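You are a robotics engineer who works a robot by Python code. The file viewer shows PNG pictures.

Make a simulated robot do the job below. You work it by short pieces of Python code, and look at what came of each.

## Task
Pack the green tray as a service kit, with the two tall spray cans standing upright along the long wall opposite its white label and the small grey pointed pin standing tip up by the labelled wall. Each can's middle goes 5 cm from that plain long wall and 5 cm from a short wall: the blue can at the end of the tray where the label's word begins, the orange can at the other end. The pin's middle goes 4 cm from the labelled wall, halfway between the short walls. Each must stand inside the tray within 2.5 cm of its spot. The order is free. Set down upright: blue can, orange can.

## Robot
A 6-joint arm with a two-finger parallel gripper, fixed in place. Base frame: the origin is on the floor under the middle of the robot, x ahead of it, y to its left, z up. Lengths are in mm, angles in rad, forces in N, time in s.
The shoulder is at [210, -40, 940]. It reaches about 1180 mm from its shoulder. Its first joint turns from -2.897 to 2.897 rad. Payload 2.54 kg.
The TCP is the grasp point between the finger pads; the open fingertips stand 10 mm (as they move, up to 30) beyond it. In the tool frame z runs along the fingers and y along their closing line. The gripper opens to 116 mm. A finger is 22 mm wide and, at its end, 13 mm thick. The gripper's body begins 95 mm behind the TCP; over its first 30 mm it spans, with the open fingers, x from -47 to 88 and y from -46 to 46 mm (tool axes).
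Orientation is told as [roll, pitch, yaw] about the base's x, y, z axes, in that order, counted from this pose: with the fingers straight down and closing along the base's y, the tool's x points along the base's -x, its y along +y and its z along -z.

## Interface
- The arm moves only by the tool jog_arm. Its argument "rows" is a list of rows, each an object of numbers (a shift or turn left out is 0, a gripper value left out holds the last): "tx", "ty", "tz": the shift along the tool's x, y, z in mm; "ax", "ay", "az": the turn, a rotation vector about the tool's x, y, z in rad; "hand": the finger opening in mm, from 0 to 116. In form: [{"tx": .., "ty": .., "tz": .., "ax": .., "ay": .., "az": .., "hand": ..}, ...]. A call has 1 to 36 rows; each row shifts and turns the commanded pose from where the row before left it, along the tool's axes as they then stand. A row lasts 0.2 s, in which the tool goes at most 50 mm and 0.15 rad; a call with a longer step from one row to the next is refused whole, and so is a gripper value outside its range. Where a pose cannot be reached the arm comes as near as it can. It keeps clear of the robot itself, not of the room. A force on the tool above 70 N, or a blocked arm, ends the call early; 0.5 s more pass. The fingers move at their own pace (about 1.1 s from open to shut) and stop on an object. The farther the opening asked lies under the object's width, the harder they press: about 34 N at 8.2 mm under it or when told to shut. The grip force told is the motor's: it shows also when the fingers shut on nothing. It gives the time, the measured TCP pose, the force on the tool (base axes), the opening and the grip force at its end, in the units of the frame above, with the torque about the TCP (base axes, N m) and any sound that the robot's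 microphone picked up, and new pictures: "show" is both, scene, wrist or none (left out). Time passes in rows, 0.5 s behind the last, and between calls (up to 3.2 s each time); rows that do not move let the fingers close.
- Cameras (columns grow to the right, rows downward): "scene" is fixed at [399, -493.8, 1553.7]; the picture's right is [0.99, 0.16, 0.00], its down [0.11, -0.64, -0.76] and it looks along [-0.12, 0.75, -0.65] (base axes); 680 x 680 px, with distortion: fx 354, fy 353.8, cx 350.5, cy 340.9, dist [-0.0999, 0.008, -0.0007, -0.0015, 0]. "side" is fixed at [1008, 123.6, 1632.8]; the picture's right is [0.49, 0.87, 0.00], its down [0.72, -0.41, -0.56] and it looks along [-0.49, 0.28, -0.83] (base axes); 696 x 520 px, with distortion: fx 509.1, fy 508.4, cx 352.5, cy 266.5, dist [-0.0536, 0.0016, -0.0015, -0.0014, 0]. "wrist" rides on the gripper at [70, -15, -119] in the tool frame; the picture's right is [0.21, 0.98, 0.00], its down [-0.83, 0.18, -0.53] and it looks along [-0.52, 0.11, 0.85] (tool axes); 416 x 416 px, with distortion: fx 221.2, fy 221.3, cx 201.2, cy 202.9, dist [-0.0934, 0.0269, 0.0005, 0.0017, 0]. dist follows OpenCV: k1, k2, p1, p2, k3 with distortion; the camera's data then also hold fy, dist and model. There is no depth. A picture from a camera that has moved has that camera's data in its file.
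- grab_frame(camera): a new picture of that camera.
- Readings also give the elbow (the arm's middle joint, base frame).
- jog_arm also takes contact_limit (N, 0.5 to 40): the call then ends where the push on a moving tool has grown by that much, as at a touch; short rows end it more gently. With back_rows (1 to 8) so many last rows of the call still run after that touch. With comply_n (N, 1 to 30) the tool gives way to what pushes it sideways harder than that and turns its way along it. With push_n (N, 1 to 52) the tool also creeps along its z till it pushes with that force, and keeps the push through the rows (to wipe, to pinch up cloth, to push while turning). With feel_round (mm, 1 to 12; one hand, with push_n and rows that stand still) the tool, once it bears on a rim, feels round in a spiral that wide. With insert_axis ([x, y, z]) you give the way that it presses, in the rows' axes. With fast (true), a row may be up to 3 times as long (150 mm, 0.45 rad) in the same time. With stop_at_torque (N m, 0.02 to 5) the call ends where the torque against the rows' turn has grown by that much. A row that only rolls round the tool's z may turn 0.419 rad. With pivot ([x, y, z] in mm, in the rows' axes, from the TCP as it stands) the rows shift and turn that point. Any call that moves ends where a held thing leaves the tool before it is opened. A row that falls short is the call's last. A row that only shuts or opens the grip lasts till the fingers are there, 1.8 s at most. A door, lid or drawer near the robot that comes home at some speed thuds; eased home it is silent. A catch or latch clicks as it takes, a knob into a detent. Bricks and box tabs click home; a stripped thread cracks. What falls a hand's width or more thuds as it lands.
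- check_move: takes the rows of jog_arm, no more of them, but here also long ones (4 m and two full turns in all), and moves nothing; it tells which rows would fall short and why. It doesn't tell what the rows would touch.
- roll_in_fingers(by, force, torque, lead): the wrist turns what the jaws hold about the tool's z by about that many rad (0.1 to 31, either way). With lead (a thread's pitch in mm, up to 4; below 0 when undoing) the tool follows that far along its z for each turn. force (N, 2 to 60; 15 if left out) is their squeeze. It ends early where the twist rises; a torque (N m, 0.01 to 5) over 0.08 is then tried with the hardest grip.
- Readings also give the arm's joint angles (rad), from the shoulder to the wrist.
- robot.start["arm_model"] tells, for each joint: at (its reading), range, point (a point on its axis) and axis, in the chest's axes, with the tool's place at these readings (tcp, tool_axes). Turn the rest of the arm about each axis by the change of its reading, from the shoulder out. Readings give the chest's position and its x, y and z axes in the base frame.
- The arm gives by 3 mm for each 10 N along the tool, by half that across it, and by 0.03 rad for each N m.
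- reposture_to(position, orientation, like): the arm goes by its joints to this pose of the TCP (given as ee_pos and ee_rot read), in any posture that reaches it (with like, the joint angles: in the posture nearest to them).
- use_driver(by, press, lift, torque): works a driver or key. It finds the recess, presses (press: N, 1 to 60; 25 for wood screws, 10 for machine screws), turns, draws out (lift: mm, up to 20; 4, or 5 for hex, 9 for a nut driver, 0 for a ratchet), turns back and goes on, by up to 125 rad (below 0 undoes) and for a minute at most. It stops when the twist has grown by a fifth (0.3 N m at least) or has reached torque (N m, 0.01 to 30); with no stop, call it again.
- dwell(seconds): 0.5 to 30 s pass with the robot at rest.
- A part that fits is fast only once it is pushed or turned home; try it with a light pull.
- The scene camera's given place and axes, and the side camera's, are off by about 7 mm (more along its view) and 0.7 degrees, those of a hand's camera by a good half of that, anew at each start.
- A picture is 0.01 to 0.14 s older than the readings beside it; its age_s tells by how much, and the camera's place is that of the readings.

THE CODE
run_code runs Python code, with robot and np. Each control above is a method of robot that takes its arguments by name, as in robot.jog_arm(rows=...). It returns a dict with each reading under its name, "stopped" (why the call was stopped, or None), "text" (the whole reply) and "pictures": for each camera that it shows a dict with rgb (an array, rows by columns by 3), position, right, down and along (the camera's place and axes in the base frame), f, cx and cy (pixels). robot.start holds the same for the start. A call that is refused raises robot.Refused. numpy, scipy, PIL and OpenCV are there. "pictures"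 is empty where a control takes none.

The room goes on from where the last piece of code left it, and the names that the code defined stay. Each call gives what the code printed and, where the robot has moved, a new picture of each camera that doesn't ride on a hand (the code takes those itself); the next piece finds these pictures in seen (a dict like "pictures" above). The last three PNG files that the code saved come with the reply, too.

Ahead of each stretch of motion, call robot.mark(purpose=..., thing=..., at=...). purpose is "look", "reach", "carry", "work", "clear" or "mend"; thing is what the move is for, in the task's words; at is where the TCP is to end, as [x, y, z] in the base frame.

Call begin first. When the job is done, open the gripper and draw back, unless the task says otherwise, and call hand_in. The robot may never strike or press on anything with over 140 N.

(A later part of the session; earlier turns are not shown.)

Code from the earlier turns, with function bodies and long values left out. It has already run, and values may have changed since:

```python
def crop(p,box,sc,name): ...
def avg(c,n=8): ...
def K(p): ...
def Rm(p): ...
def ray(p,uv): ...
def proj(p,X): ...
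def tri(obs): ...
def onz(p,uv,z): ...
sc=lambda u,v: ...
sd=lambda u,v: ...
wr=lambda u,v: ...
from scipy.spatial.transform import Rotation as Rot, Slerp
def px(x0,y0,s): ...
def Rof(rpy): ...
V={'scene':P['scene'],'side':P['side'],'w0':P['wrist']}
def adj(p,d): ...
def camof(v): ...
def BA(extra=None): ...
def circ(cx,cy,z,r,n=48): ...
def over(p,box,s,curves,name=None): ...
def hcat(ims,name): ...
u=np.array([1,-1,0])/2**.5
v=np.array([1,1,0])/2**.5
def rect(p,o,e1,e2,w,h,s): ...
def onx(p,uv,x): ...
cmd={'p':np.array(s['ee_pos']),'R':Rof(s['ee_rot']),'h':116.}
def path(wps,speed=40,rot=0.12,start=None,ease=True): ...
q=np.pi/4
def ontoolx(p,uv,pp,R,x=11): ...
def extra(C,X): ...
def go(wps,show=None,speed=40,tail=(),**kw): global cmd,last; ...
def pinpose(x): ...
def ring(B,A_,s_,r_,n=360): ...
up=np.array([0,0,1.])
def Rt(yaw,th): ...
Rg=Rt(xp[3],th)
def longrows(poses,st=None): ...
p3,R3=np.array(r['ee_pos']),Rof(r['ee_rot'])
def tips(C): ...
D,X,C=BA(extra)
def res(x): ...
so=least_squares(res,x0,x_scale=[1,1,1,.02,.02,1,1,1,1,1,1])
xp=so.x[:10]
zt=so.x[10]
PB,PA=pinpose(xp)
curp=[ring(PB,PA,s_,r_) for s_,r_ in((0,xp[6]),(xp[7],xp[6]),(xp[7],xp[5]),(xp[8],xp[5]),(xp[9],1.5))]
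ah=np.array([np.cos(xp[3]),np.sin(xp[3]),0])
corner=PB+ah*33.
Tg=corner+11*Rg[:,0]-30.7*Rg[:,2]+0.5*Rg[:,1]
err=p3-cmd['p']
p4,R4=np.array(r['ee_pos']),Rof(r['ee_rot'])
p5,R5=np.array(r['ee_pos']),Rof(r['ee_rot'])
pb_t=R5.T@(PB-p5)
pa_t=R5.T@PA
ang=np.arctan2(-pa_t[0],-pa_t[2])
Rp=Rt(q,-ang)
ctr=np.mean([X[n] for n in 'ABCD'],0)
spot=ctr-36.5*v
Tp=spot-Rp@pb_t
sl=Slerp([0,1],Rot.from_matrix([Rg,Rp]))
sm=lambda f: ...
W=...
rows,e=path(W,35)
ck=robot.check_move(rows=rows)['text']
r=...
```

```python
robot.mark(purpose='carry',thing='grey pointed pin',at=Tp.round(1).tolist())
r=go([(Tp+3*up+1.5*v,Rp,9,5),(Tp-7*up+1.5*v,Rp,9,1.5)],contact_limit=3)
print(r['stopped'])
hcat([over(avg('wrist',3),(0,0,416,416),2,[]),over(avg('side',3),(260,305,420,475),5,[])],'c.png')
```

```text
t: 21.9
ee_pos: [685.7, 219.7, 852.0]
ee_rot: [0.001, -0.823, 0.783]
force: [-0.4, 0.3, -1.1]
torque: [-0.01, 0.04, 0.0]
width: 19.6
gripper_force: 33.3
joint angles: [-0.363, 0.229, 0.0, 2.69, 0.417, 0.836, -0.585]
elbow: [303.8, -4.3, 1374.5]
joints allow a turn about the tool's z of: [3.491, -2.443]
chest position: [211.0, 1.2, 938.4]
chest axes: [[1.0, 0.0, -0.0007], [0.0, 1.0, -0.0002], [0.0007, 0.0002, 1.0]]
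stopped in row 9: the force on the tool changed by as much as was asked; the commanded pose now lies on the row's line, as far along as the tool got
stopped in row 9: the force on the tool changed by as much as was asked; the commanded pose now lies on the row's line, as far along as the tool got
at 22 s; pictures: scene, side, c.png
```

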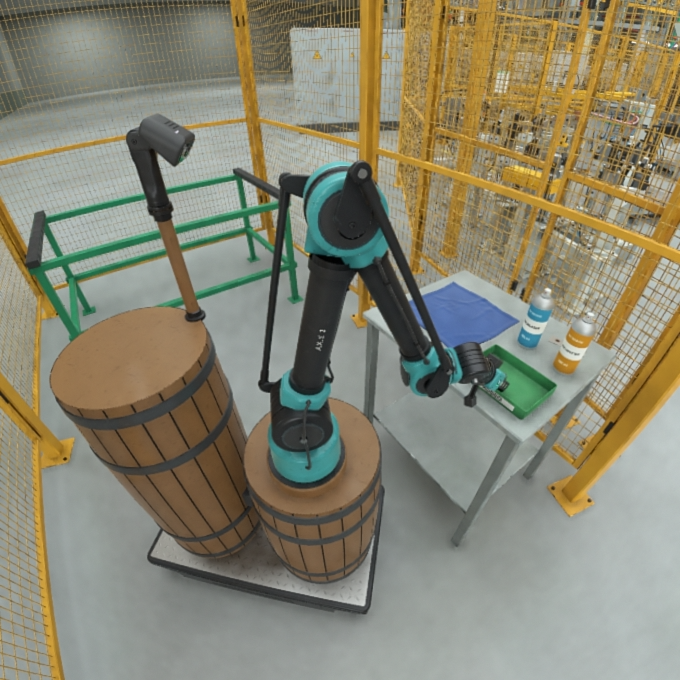

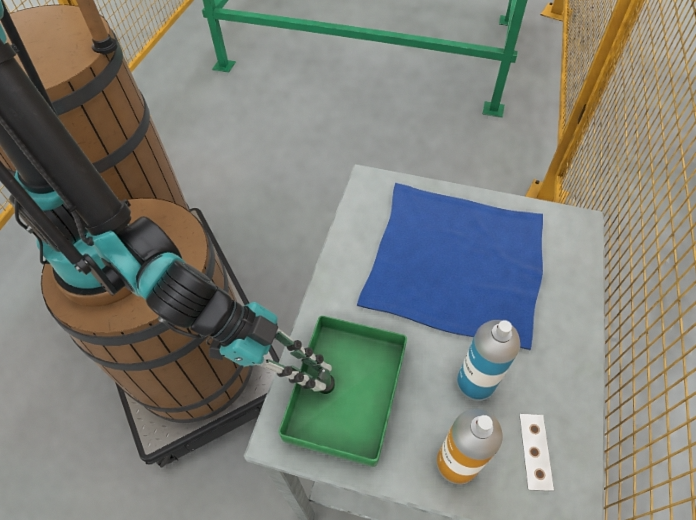

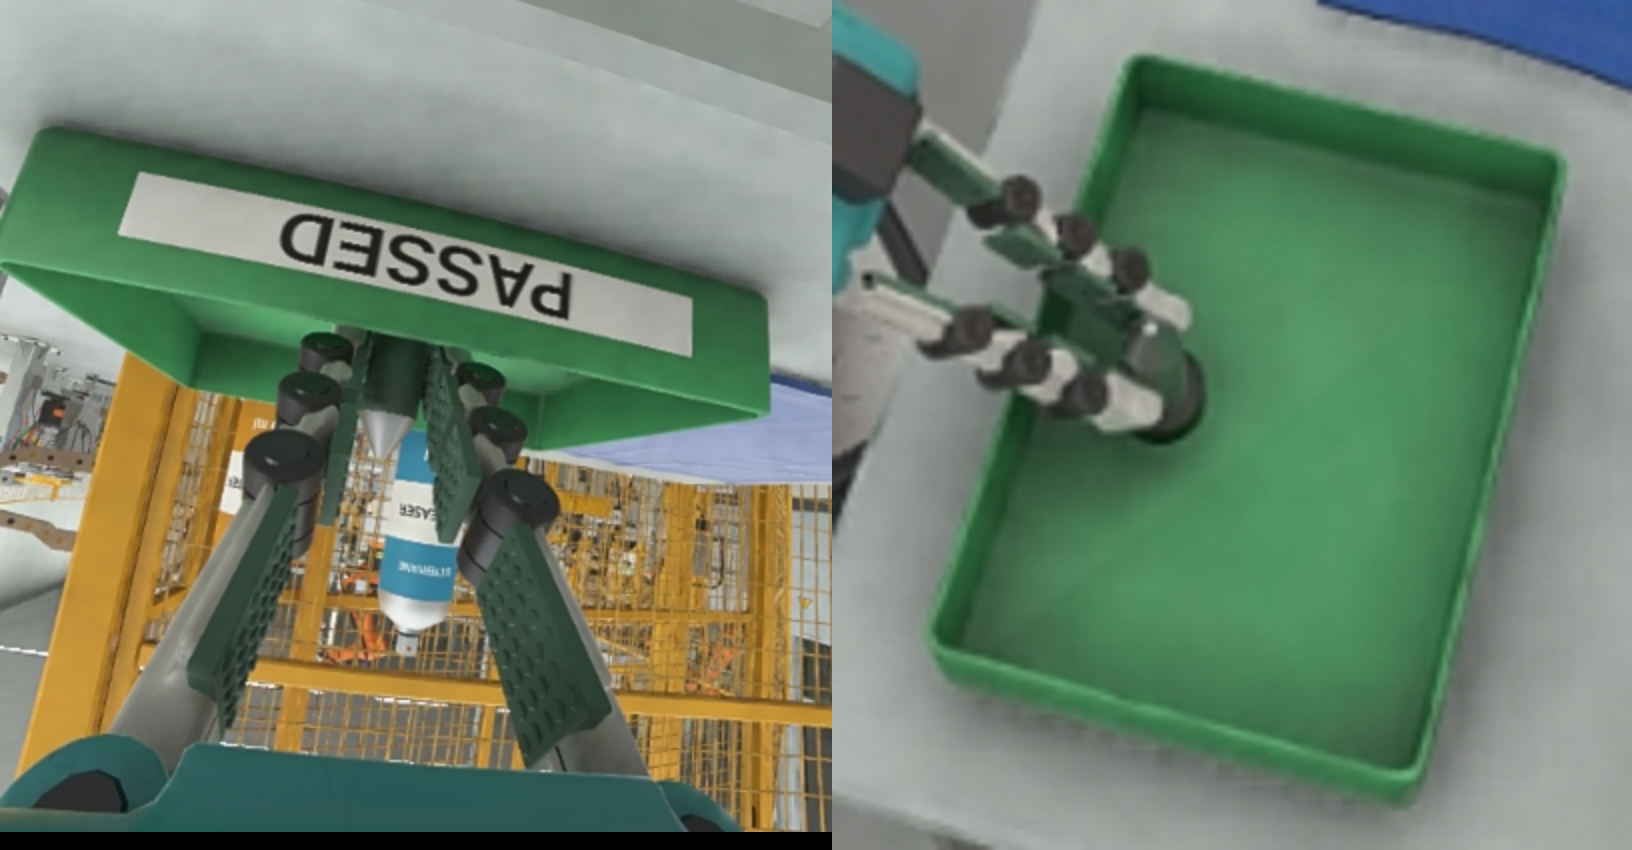

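```python
cmd={'p':np.array([687.7,220.,852.]),'R':Rp,'h':9.}
robot.mark(purpose='clear',thing='grey pointed pin',at=[674,206,908])
rows=[{'hand':float(h)} for h in(19,25,44)]
cmd['h']=44.
rw,e=path([([674,206,908],Rp,56)],22)
r=robot.jog_arm(rows=rows+rw); cmd=e; print(r['text'])
over(avg('side',2),(260,305,420,475),5,[],'b.png')
yc=0.2; Rc=Rt(yc,0); sl=Slerp([0,1],Rot.from_matrix([Rp,Rc]))
W=[([690,240,975],sl(.3).as_matrix(),76),([755,348,1058],sl(.8).as_matrix(),100),([826,458,1055],Rc,102)]
ck=robot.check_move(rows=path(W,42)[0])['text']; print(ck)
if not r['stopped'] and ck.startswith('every'):
    robot.mark(purpose='reach',thing='blue can',at=[826,458,955])
    r=go(W,speed=42)
    V['w7']=avg('wrist',3); p7,R7=np.array(r['ee_pos']),Rof(r['ee_rot'])
    def cancur(xy,z0): return [circ(*xy[:2],z0+z,r_) for z,r_ in((0,33),(161,33),(191,14),(211,8))]
    over(adj(V['w7'],D[2]),(0,0,416,416),3,cancur(X['blue'],zt)+cancur(X['orange'],zt),'a.png')
```

```text
t: 24.9
ee_pos: [674.2, 207.5, 906.0]
ee_rot: [0.002, -0.821, 0.785]
force: [-0.4, -0.4, 0.2]
torque: [0.0, -0.01, 0.02]
width: 54.8
gripper_force: 0.1
joint angles: [-0.34, 0.03, 0.0, 2.477, 0.435, 0.848, -0.611]
elbow: [223.8, -30.5, 1385.3]
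joints allow a turn about the tool's z of: [3.491, -2.269]
chest position: [210.9, 1.1, 938.4]
chest axes: [[1.0, 0.0, -0.0007], [0.0, 1.0, -0.0001], [0.0007, 0.0001, 1.0]]
every row is in reach
t: 28.7
ee_pos: [827.3, 458.9, 1055.6]
ee_rot: [-0.001, 0.001, 0.197]
force: [-0.8, -0.1, -0.1]
torque: [0.0, 0.0, 0.01]
width: 103.2
gripper_force: 0.0
joint angles: [-0.679, 0.737, 0.0, 1.491, 0.0, 1.573, 0.482]
elbow: [442.4, 147.6, 1268.2]
joints allow a turn about the tool's z of: [2.443, -3.491]
chest position: [210.9, 0.9, 938.9]
chest axes: [[1.0, 0.0, -0.0009], [0.0, 1.0, -0.0012], [0.0009, 0.0012, 1.0]]
at 29 s; pictures: scene, side, b.png, a.png
```

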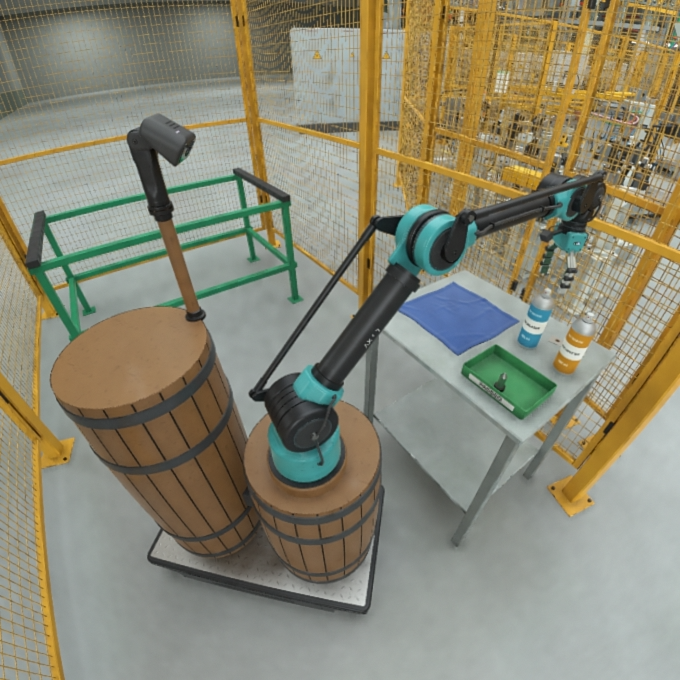

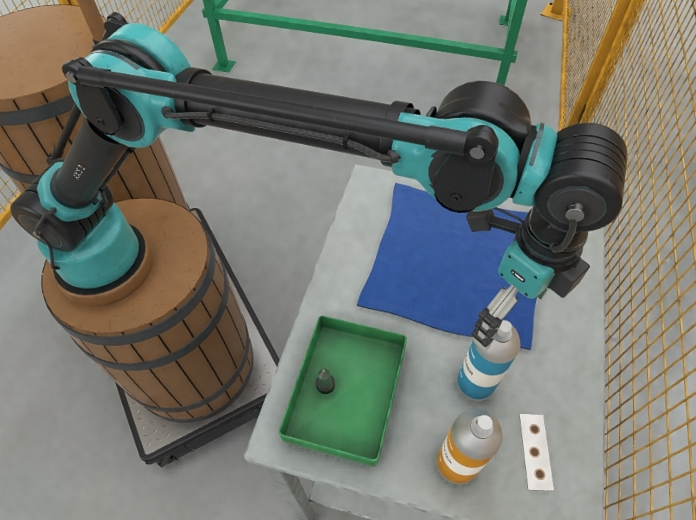

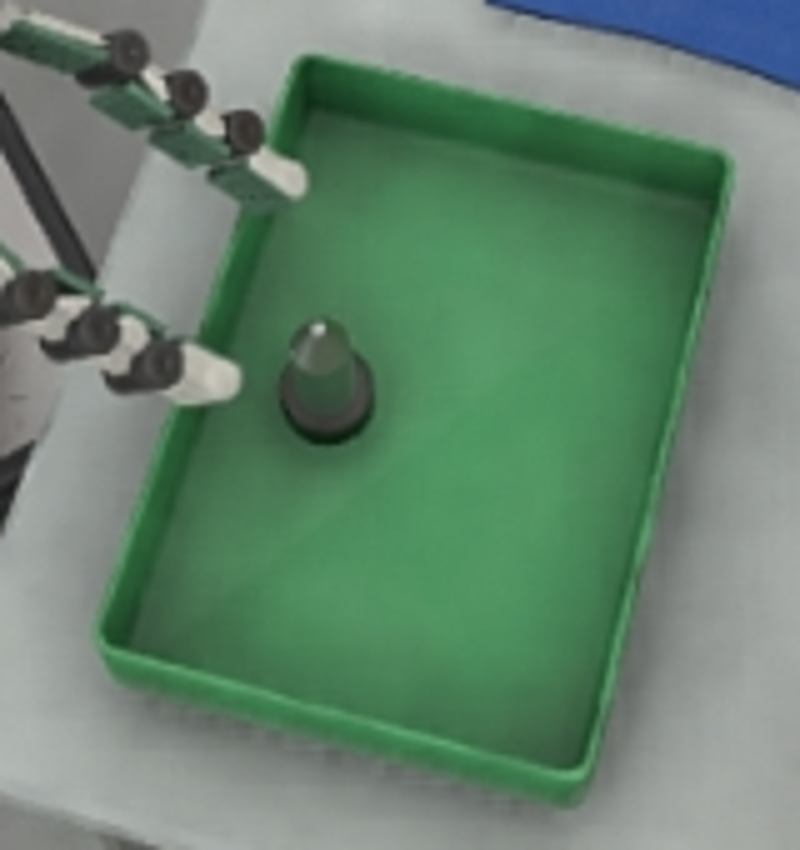

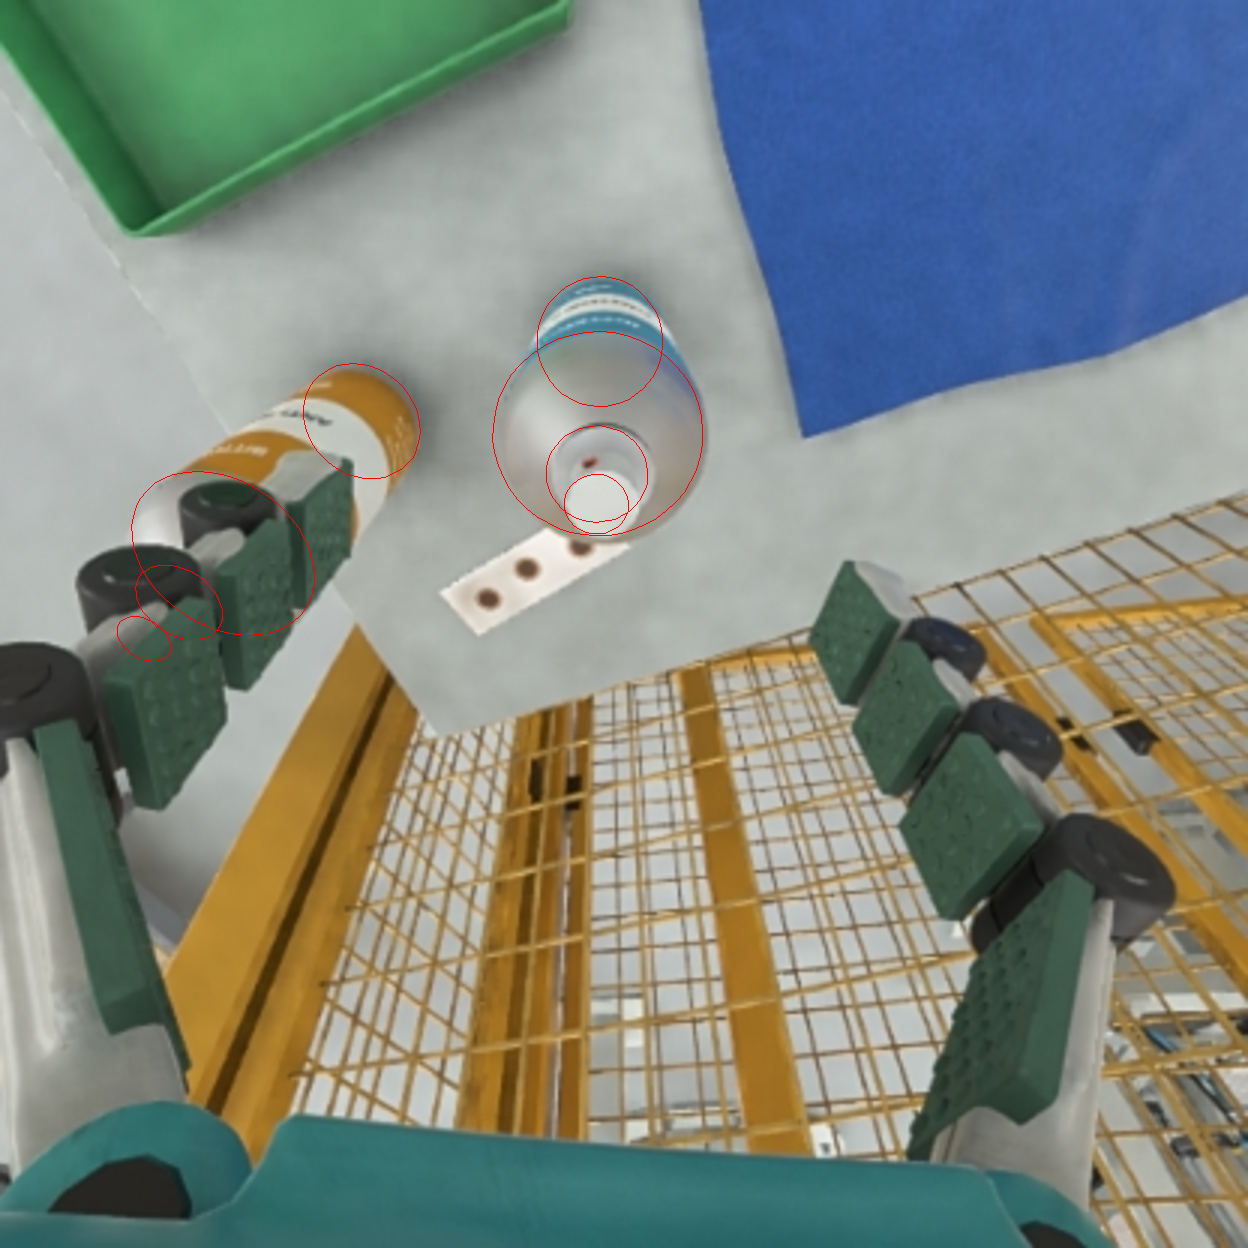

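```python
robot.mark(purpose='reach',thing='blue can',at=[826,459,954])
r=go([([826,459,953],Rc,92)],speed=25)
V['w8']=avg('wrist',2)
over(adj(V['w8'],D[2]),(0,0,416,416),2,cancur(X['blue'],zt)+cancur(X['orange'],zt),'a.png')
```

```text
t: 30.7
ee_pos: [826.7, 458.8, 951.1]
ee_rot: [-0.003, 0.003, 0.197]
force: [-0.9, 0.1, -0.3]
torque: [0.0, -0.01, -0.02]
width: 91.5
gripper_force: 0.0
joint angles: [-0.681, 0.749, 0.0, 1.742, 0.0, 1.573, 0.483]
elbow: [445.4, 149.5, 1264.8]
joints allow a turn about the tool's z of: [2.443, -3.491]
chest position: [210.9, 0.9, 938.9]
chest axes: [[1.0, 0.0, -0.001], [0.0, 1.0, -0.0012], [0.001, 0.0012, 1.0]]
at 31 s; pictures: scene, side, a.png
```

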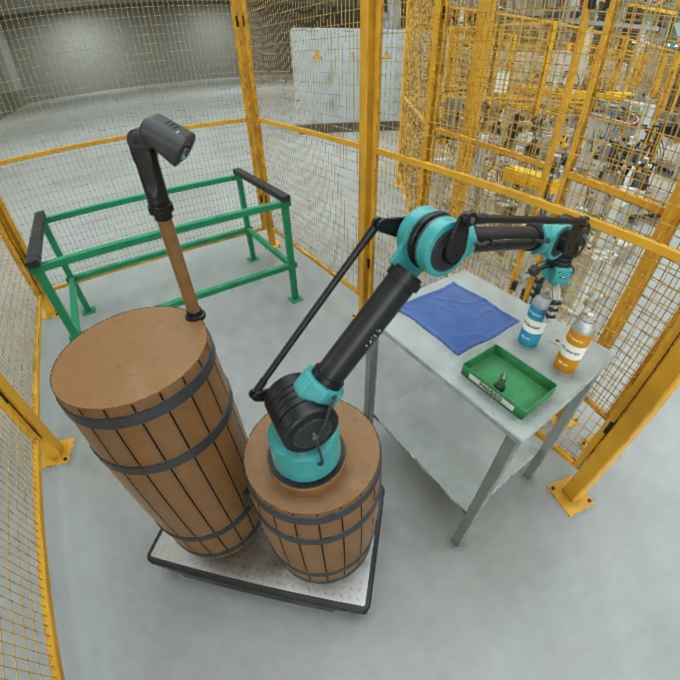

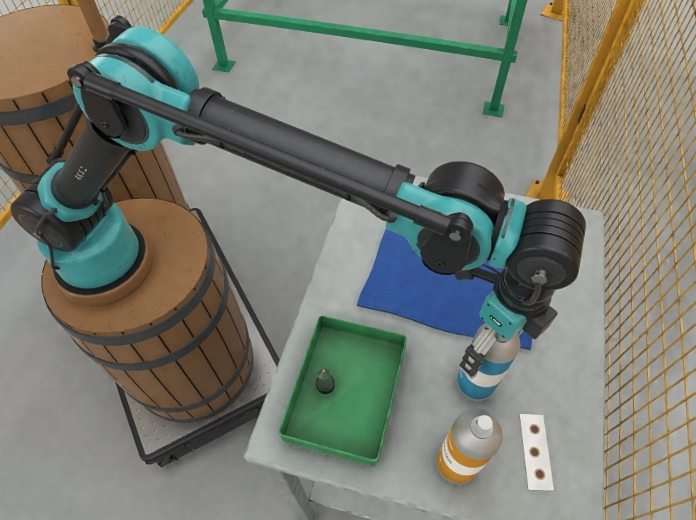

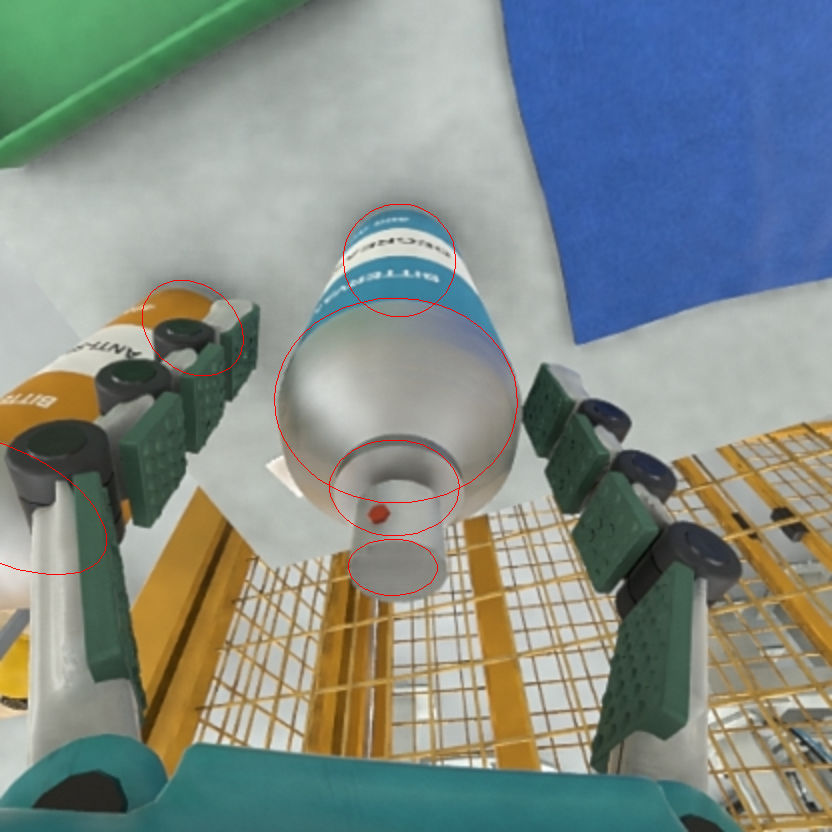

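```python
r=go([],tail=(72,65,57,57))
pg=np.array(r['ee_pos'])
V['w9']=avg('wrist',2)
over(adj(V['w9'],D[2]),(0,0,416,416),2,cancur(X['blue'],zt),'a.png')
sb=ctr-57*u+27*v; so_=ctr+57*u+27*v; print(sb,so_)
```

```text
t: 32.9
ee_pos: [827.3, 460.0, 952.9]
ee_rot: [0.001, 0.001, 0.195]
force: [0.4, 0.7, 0.1]
mean force: [-0.21, 0.4, 0.16]
torque: [0.04, -0.02, 0.02]
width: 65.0
gripper_force: 32.2
joint angles: [-0.679, 0.747, 0.0, 1.742, 0.002, 1.571, 0.483]
elbow: [444.3, 150.8, 1266.5]
joints allow a turn about the tool's z of: [2.443, -3.491]
chest position: [210.9, 1.0, 938.9]
chest axes: [[1.0, 0.0, -0.0009], [0.0, 1.0, -0.0013], [0.0009, 0.0013, 1.0]]
[705.6 320.  839.9] [786.2 239.4 839.9]
at 33 s; pictures: scene, side, a.png
```

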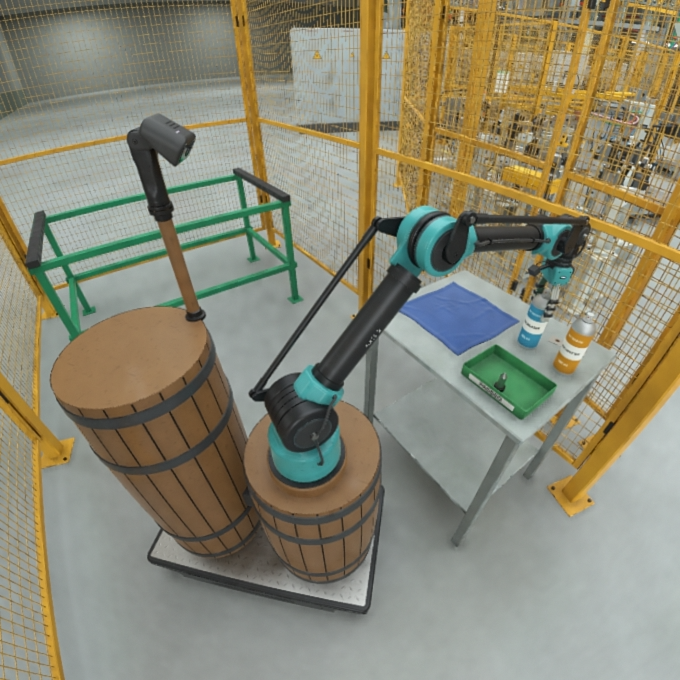

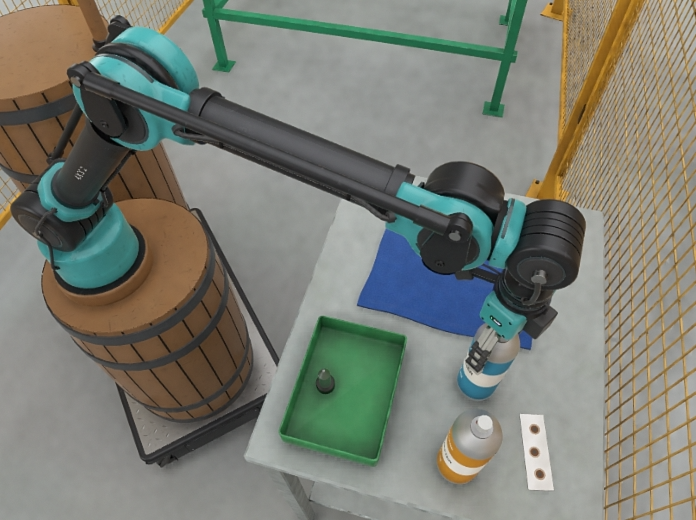

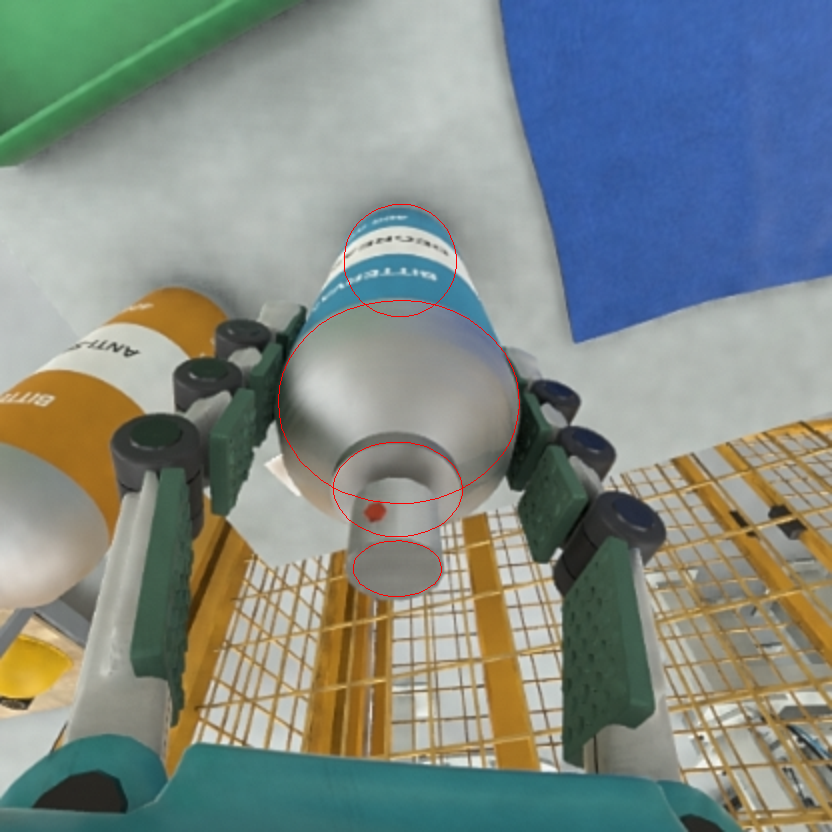

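```python
tb=sb[:2]+(pg[:2]-X['blue'][:2])*.5
robot.mark(purpose='carry',thing='blue can',at=[float(tb[0]),float(tb[1]),957])
r=go([([823,456,990],Rc,57,22),([795,423,1028],Rc,57),([*tb,1028],Rc,57),([*tb,972],Rc,57,18)],speed=32)
pp=np.array(r['ee_pos']); cc=cancur(pp,pp[2]-(pg[2]-zt))
hcat([over(adj(avg('wrist',2),D[2]),(0,0,416,416),2,cc),over(adj(avg('scene',2),D[0]),(450,290,570,425),6,cc)],'a.png')
```

```text
t: 36.0
ee_pos: [706.0, 321.3, 971.0]
ee_rot: [-0.001, 0.001, 0.195]
force: [0.2, 0.3, -4.4]
torque: [-0.02, -0.01, 0.01]
width: 65.0
gripper_force: 32.3
joint angles: [-0.628, 0.332, 0.0, 1.943, 0.002, 1.571, 0.431]
elbow: [326.8, 44.9, 1361.5]
joints allow a turn about the tool's z of: [2.443, -3.316]
chest position: [210.9, 0.5, 938.9]
chest axes: [[1.0, 0.0, -0.0009], [0.0, 1.0, -0.0008], [0.0009, 0.0008, 1.0]]
at 36 s; pictures: scene, side, a.png
```

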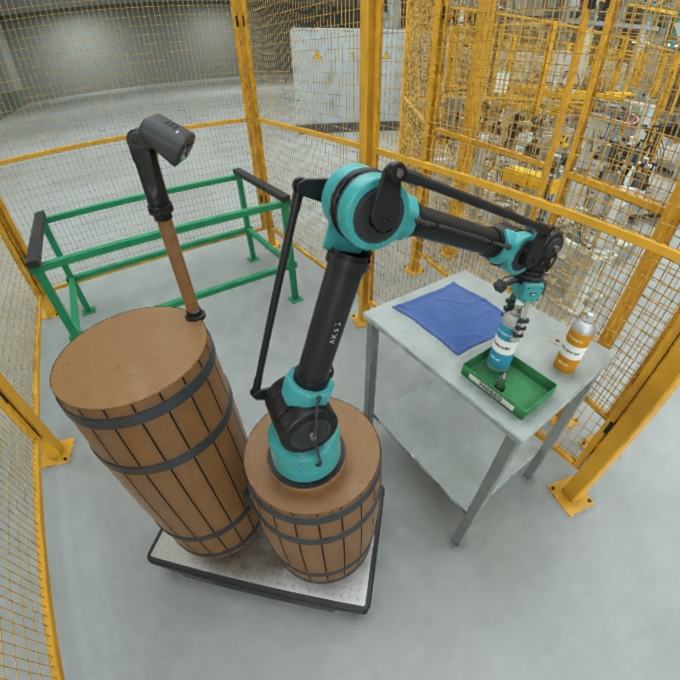

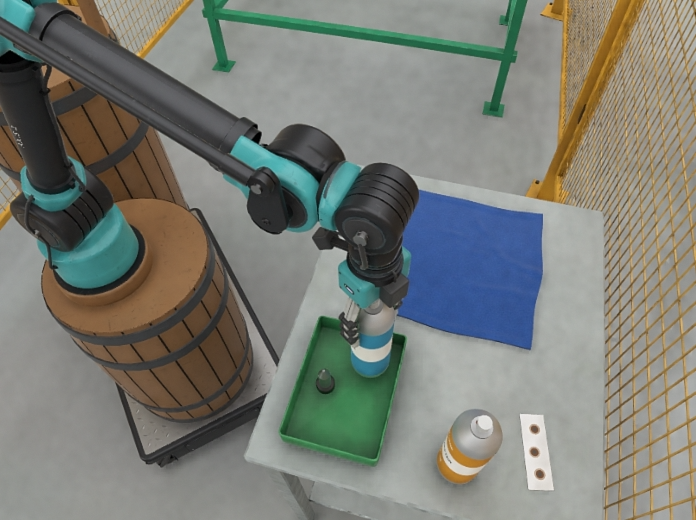

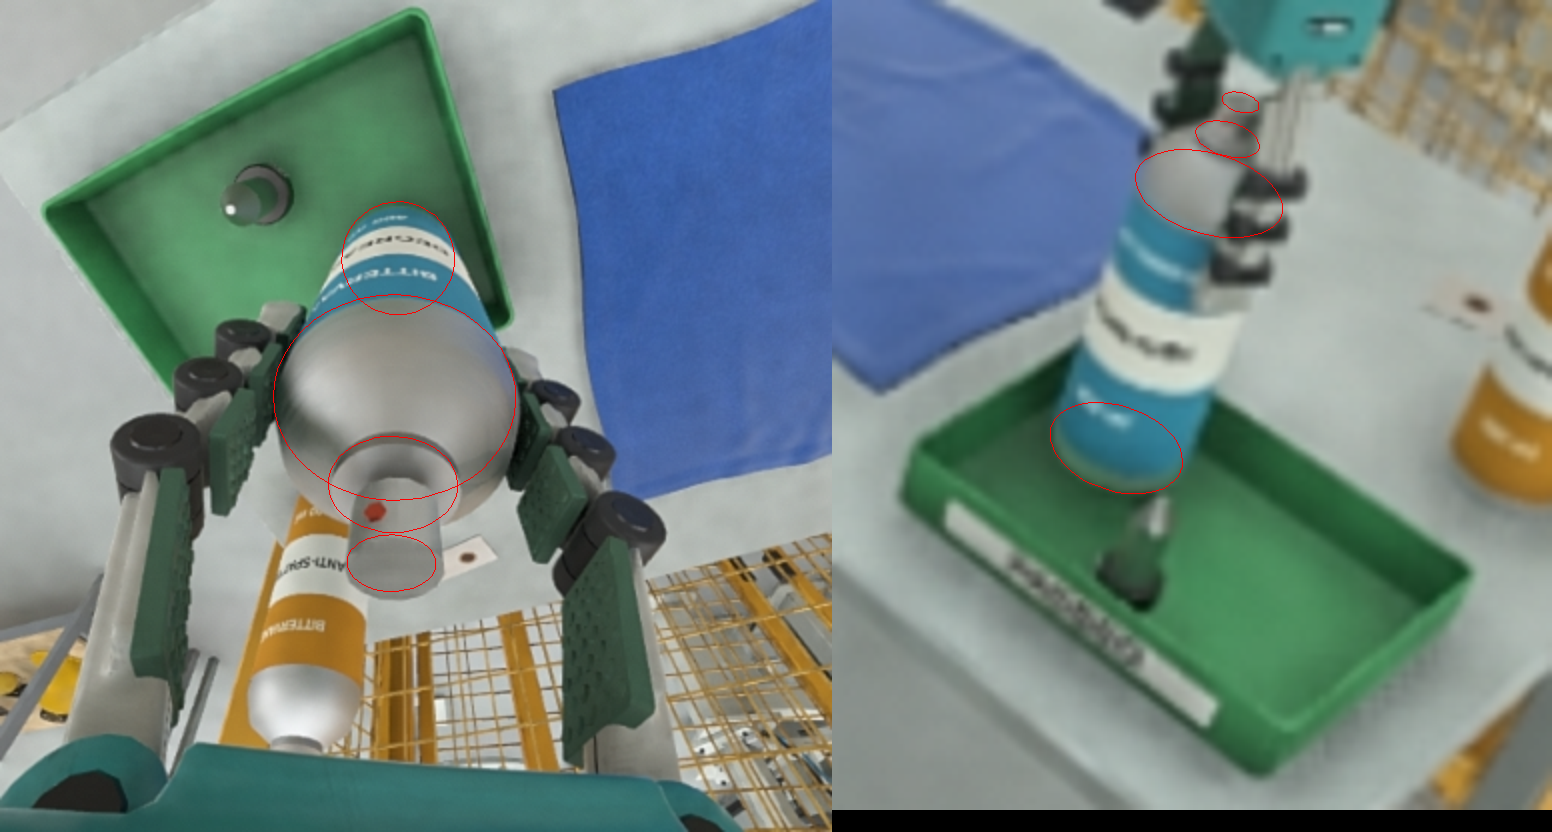

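```python
r=go([([*tb,960],Rc,57,5),([*tb,949],Rc,57,1.5)],contact_limit=5)
```

```text
t: 38.1
ee_pos: [706.1, 320.0, 956.5]
ee_rot: [-0.001, 0.001, 0.195]
force: [0.0, 0.2, -3.9]
torque: [0.02, -0.02, -0.03]
width: 65.0
gripper_force: 32.7
joint angles: [-0.627, 0.344, 0.0, 1.977, 0.002, 1.571, 0.431]
elbow: [330.8, 49.7, 1359.4]
joints allow a turn about the tool's z of: [2.443, -3.316]
chest position: [210.9, 0.5, 938.9]
chest axes: [[1.0, 0.0, -0.0009], [0.0, 1.0, -0.0008], [0.0009, 0.0008, 1.0]]
stopped in row 8: the force on the tool changed by as much as was asked; the commanded pose now lies on the row's line, as far along as the tool got
at 38 s; pictures: scene, side
```

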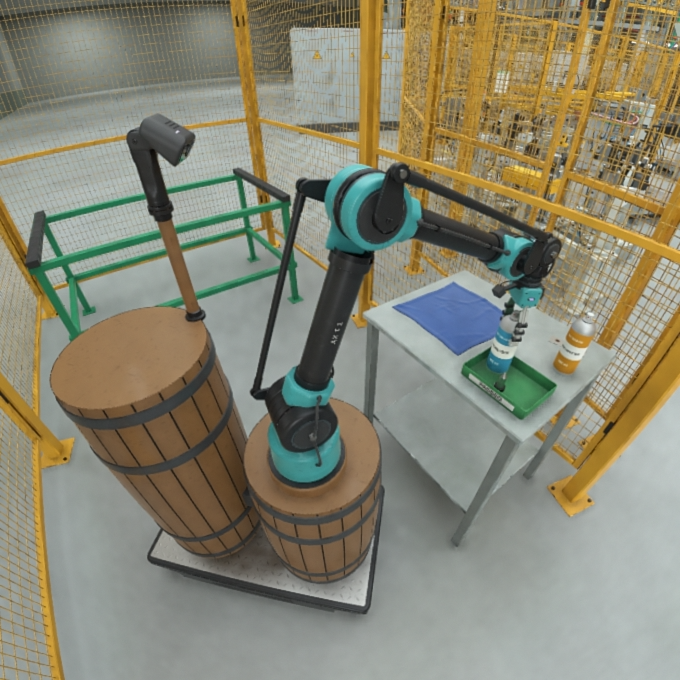

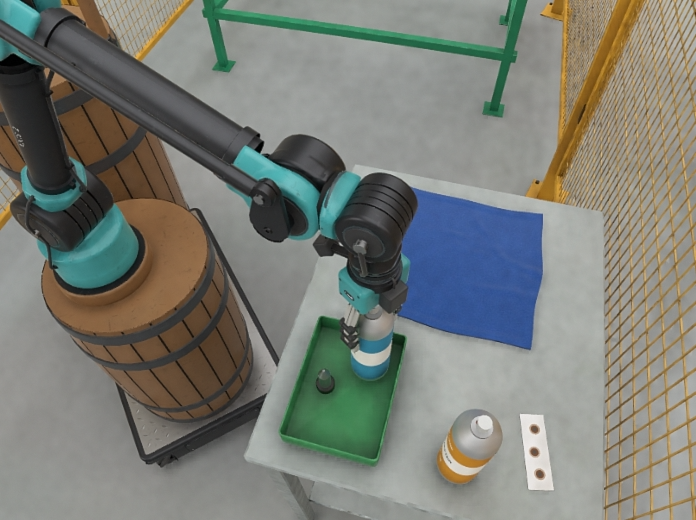

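```python
cmd={'p':np.array([*tb,955.5]),'R':Rc,'h':90.}
robot.mark(purpose='clear',thing='blue can',at=[float(tb[0]),float(tb[1]),1058])
rows=[{'tz':1.0,'hand':57.},{'hand':64.},{'hand':70.},{'hand':90.}]
rw,e=path([([*tb,1058],Rc,102)],32)
r=robot.jog_arm(rows=rows+rw); cmd=e; print(r['text'])
Ro=Rt(-0.25,0)
W=[([810,336,1068],Rt(0,0),102),([917,352,1055],Ro,102)]
ck=robot.check_move(rows=path(W,42)[0])['text']; print(ck)
if not r['stopped'] and ck.startswith('every'):
    robot.mark(purpose='reach',thing='orange can',at=[917,352,953])
    r=go(W,speed=42)
    V['w10']=avg('wrist',3)
    over(adj(V['w10'],D[2]),(0,0,416,416),3,cancur(sb,zt+3)+cancur(X['orange'],zt),'a.png')
```

```text
t: 41.4
ee_pos: [704.9, 321.3, 1056.8]
ee_rot: [0.0, -0.003, 0.196]
force: [-0.3, 0.8, -0.2]
torque: [-0.01, 0.02, 0.02]
width: 101.5
gripper_force: 0.0
joint angles: [-0.628, 0.279, 0.0, 1.735, 0.0, 1.569, 0.433]
elbow: [310.0, 31.8, 1370.3]
joints allow a turn about the tool's z of: [2.443, -3.316]
chest position: [210.2, 0.4, 940.2]
chest axes: [[1.0, 0.0, -0.0008], [0.0, 1.0, -0.0007], [0.0008, 0.0007, 1.0]]
every row is in reach
t: 44.2
ee_pos: [917.9, 353.4, 1054.9]
ee_rot: [-0.001, 0.005, -0.249]
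force: [0.2, 1.0, -0.3]
torque: [0.03, -0.03, -0.03]
width: 101.5
gripper_force: 0.1
joint angles: [-0.506, 0.791, 0.0, 1.447, 0.002, 1.573, 0.756]
elbow: [489.1, 112.5, 1254.8]
joints allow a turn about the tool's z of: [2.094, -3.665]
chest position: [210.5, 0.7, 940.2]
chest axes: [[1.0, 0.0, -0.001], [0.0, 1.0, -0.0009], [0.001, 0.0009, 1.0]]
at 44 s; pictures: scene, side, a.png
```

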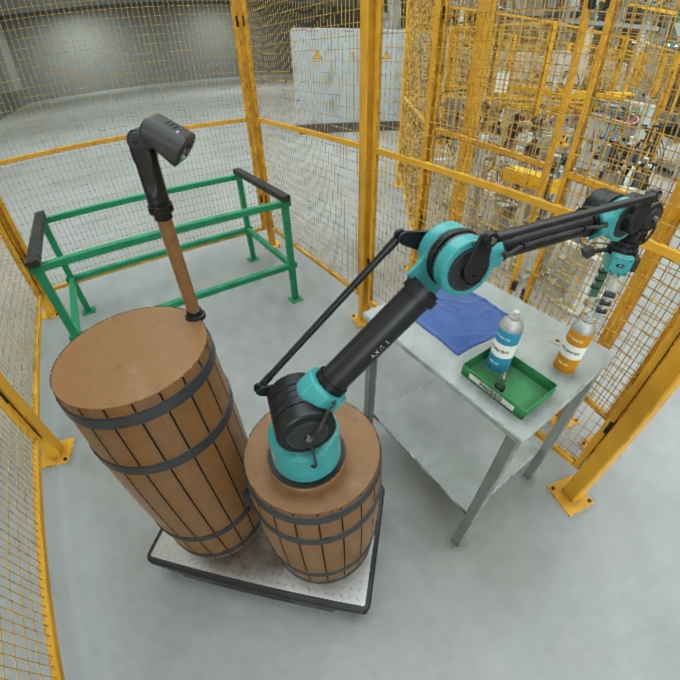

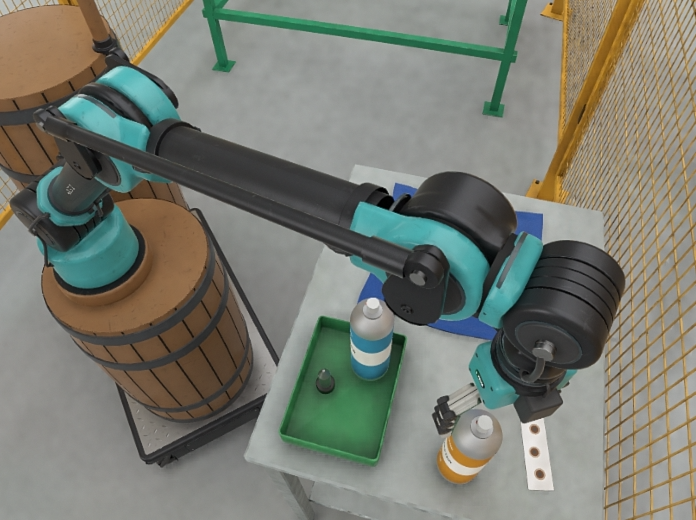

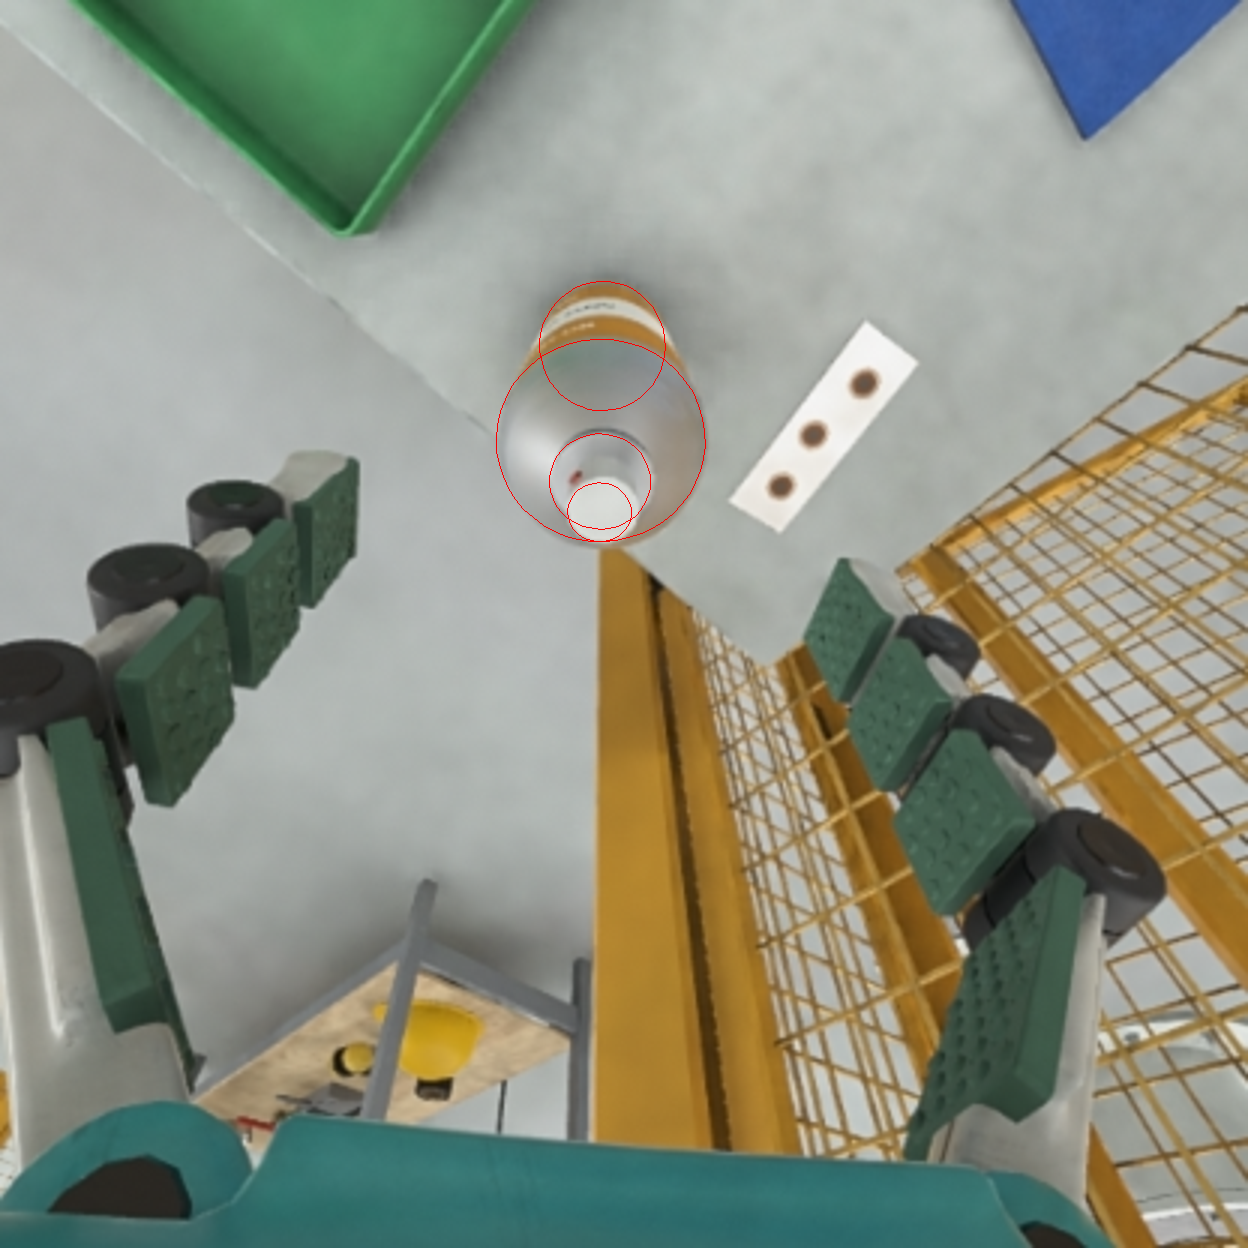

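```python
robot.mark(purpose='reach',thing='orange can',at=[917.5,353,953])
r=go([([917,352.5,953.5],Ro,90)],speed=25,tail=(90,72,65,57,57))
pg=np.array(r['ee_pos'])
over(adj(avg('wrist',2),D[2]),(0,0,416,416),2,cancur(X['orange'],zt),'a.png')
```

```text
t: 47.6
ee_pos: [915.8, 352.9, 954.8]
ee_rot: [0.003, 0.0, -0.249]
force: [-0.1, 1.0, 2.3]
mean force: [0.08, 0.56, 0.91]
torque: [0.01, 0.0, 0.0]
width: 64.2
gripper_force: 32.6
joint angles: [-0.506, 0.787, 0.0, 1.705, 0.005, 1.569, 0.756]
elbow: [484.3, 116.0, 1250.5]
joints allow a turn about the tool's z of: [2.094, -3.665]
chest position: [210.4, 0.7, 940.2]
chest axes: [[1.0, 0.0, -0.001], [0.0, 1.0, -0.0009], [0.001, 0.0009, 1.0]]
at 48 s; pictures: scene, side, a.png
```

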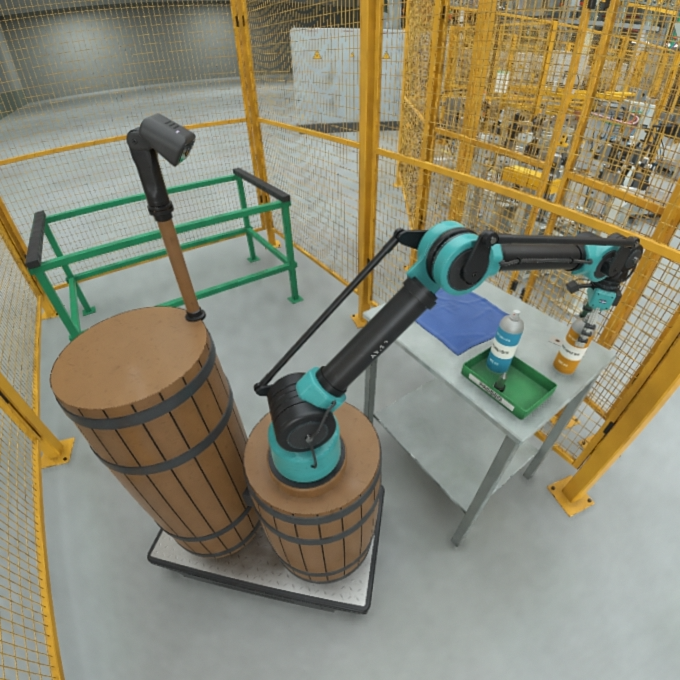

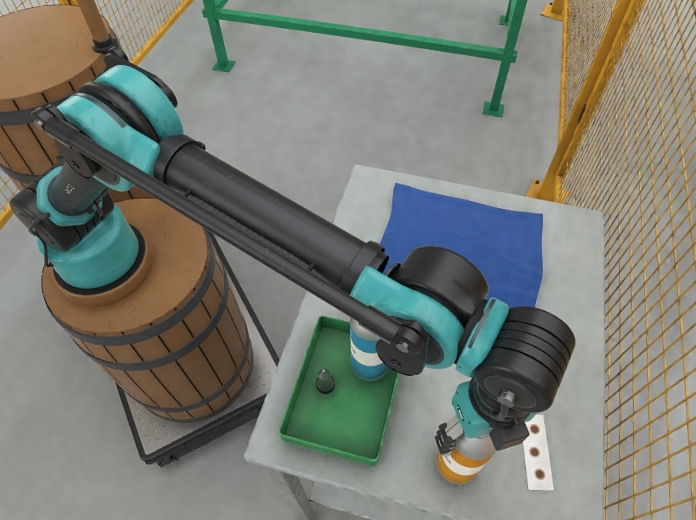

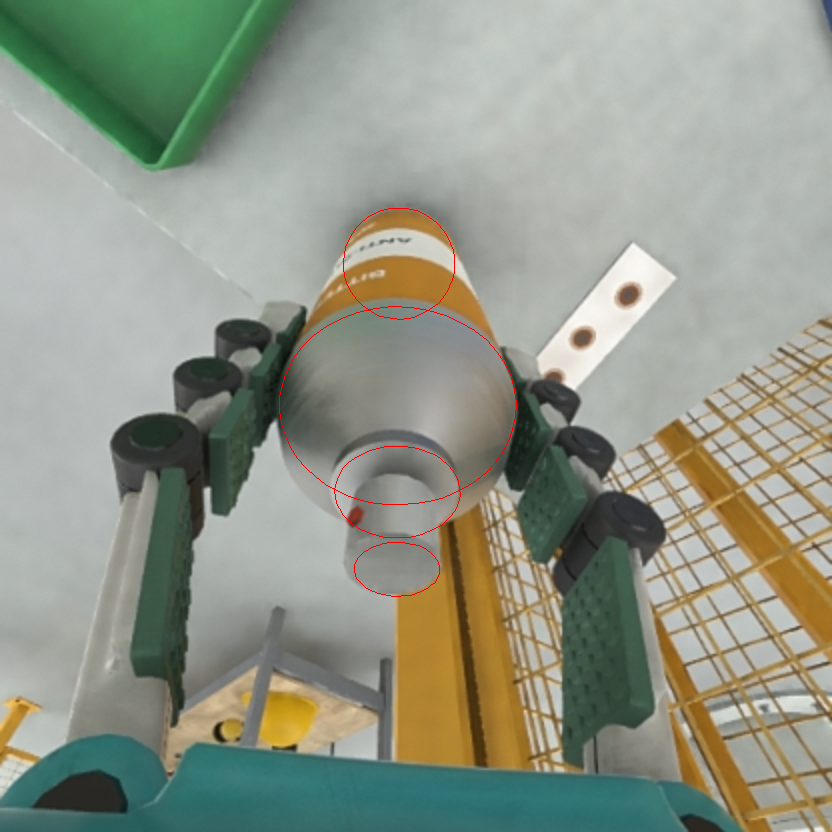

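```python
to=so_[:2]
robot.mark(purpose='carry',thing='orange can',at=[float(to[0]),float(to[1]),958])
r=go([([914,350,990],Ro,57,22),([884,324,1029],Ro,57),([*to,1029],Ro,57),([*to,971],Ro,57,18)],speed=32)
if not r['stopped'] and r['width']>62 and r['force'][2]<-1:
    r=go([([*to,961],Ro,57,5),([*to,950],Ro,57,1.5)],contact_limit=5)
pp=np.array(r['ee_pos']); cc=cancur(pp,pp[2]-(pg[2]-zt))
hcat([over(adj(avg('wrist',2),D[2]),(0,0,416,416),2,cc),over(adj(avg('scene',2),D[0]),(450,290,580,425),6,cc)],'a.png')
```

```text
t: 50.6
ee_pos: [786.0, 239.0, 970.5]
ee_rot: [0.003, 0.0, -0.249]
force: [0.2, 0.5, -4.3]
torque: [0.04, -0.02, 0.01]
width: 64.2
gripper_force: 32.6
joint angles: [-0.45, 0.386, 0.0, 1.92, 0.003, 1.569, 0.7]
elbow: [358.8, 32.6, 1352.3]
joints allow a turn about the tool's z of: [2.269, -3.665]
chest position: [210.4, 0.3, 940.2]
chest axes: [[1.0, 0.0, -0.001], [0.0, 1.0, -0.0006], [0.001, 0.0006, 1.0]]
t: 52.7
ee_pos: [787.0, 240.6, 958.2]
ee_rot: [0.003, 0.0, -0.249]
force: [0.1, 0.2, -4.5]
torque: [-0.04, 0.0, -0.01]
width: 64.2
gripper_force: 32.6
joint angles: [-0.45, 0.398, 0.0, 1.95, 0.003, 1.569, 0.7]
elbow: [364.8, 37.7, 1351.6]
joints allow a turn about the tool's z of: [2.269, -3.665]
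chest position: [210.4, 0.3, 940.2]
chest axes: [[1.0, 0.0, -0.001], [0.0, 1.0, -0.0006], [0.001, 0.0006, 1.0]]
stopped in row 8: the force on the tool changed by as much as was asked; the commanded pose now lies on the row's line, as far along as the tool got
at 53 s; pictures: scene, side, a.png
```

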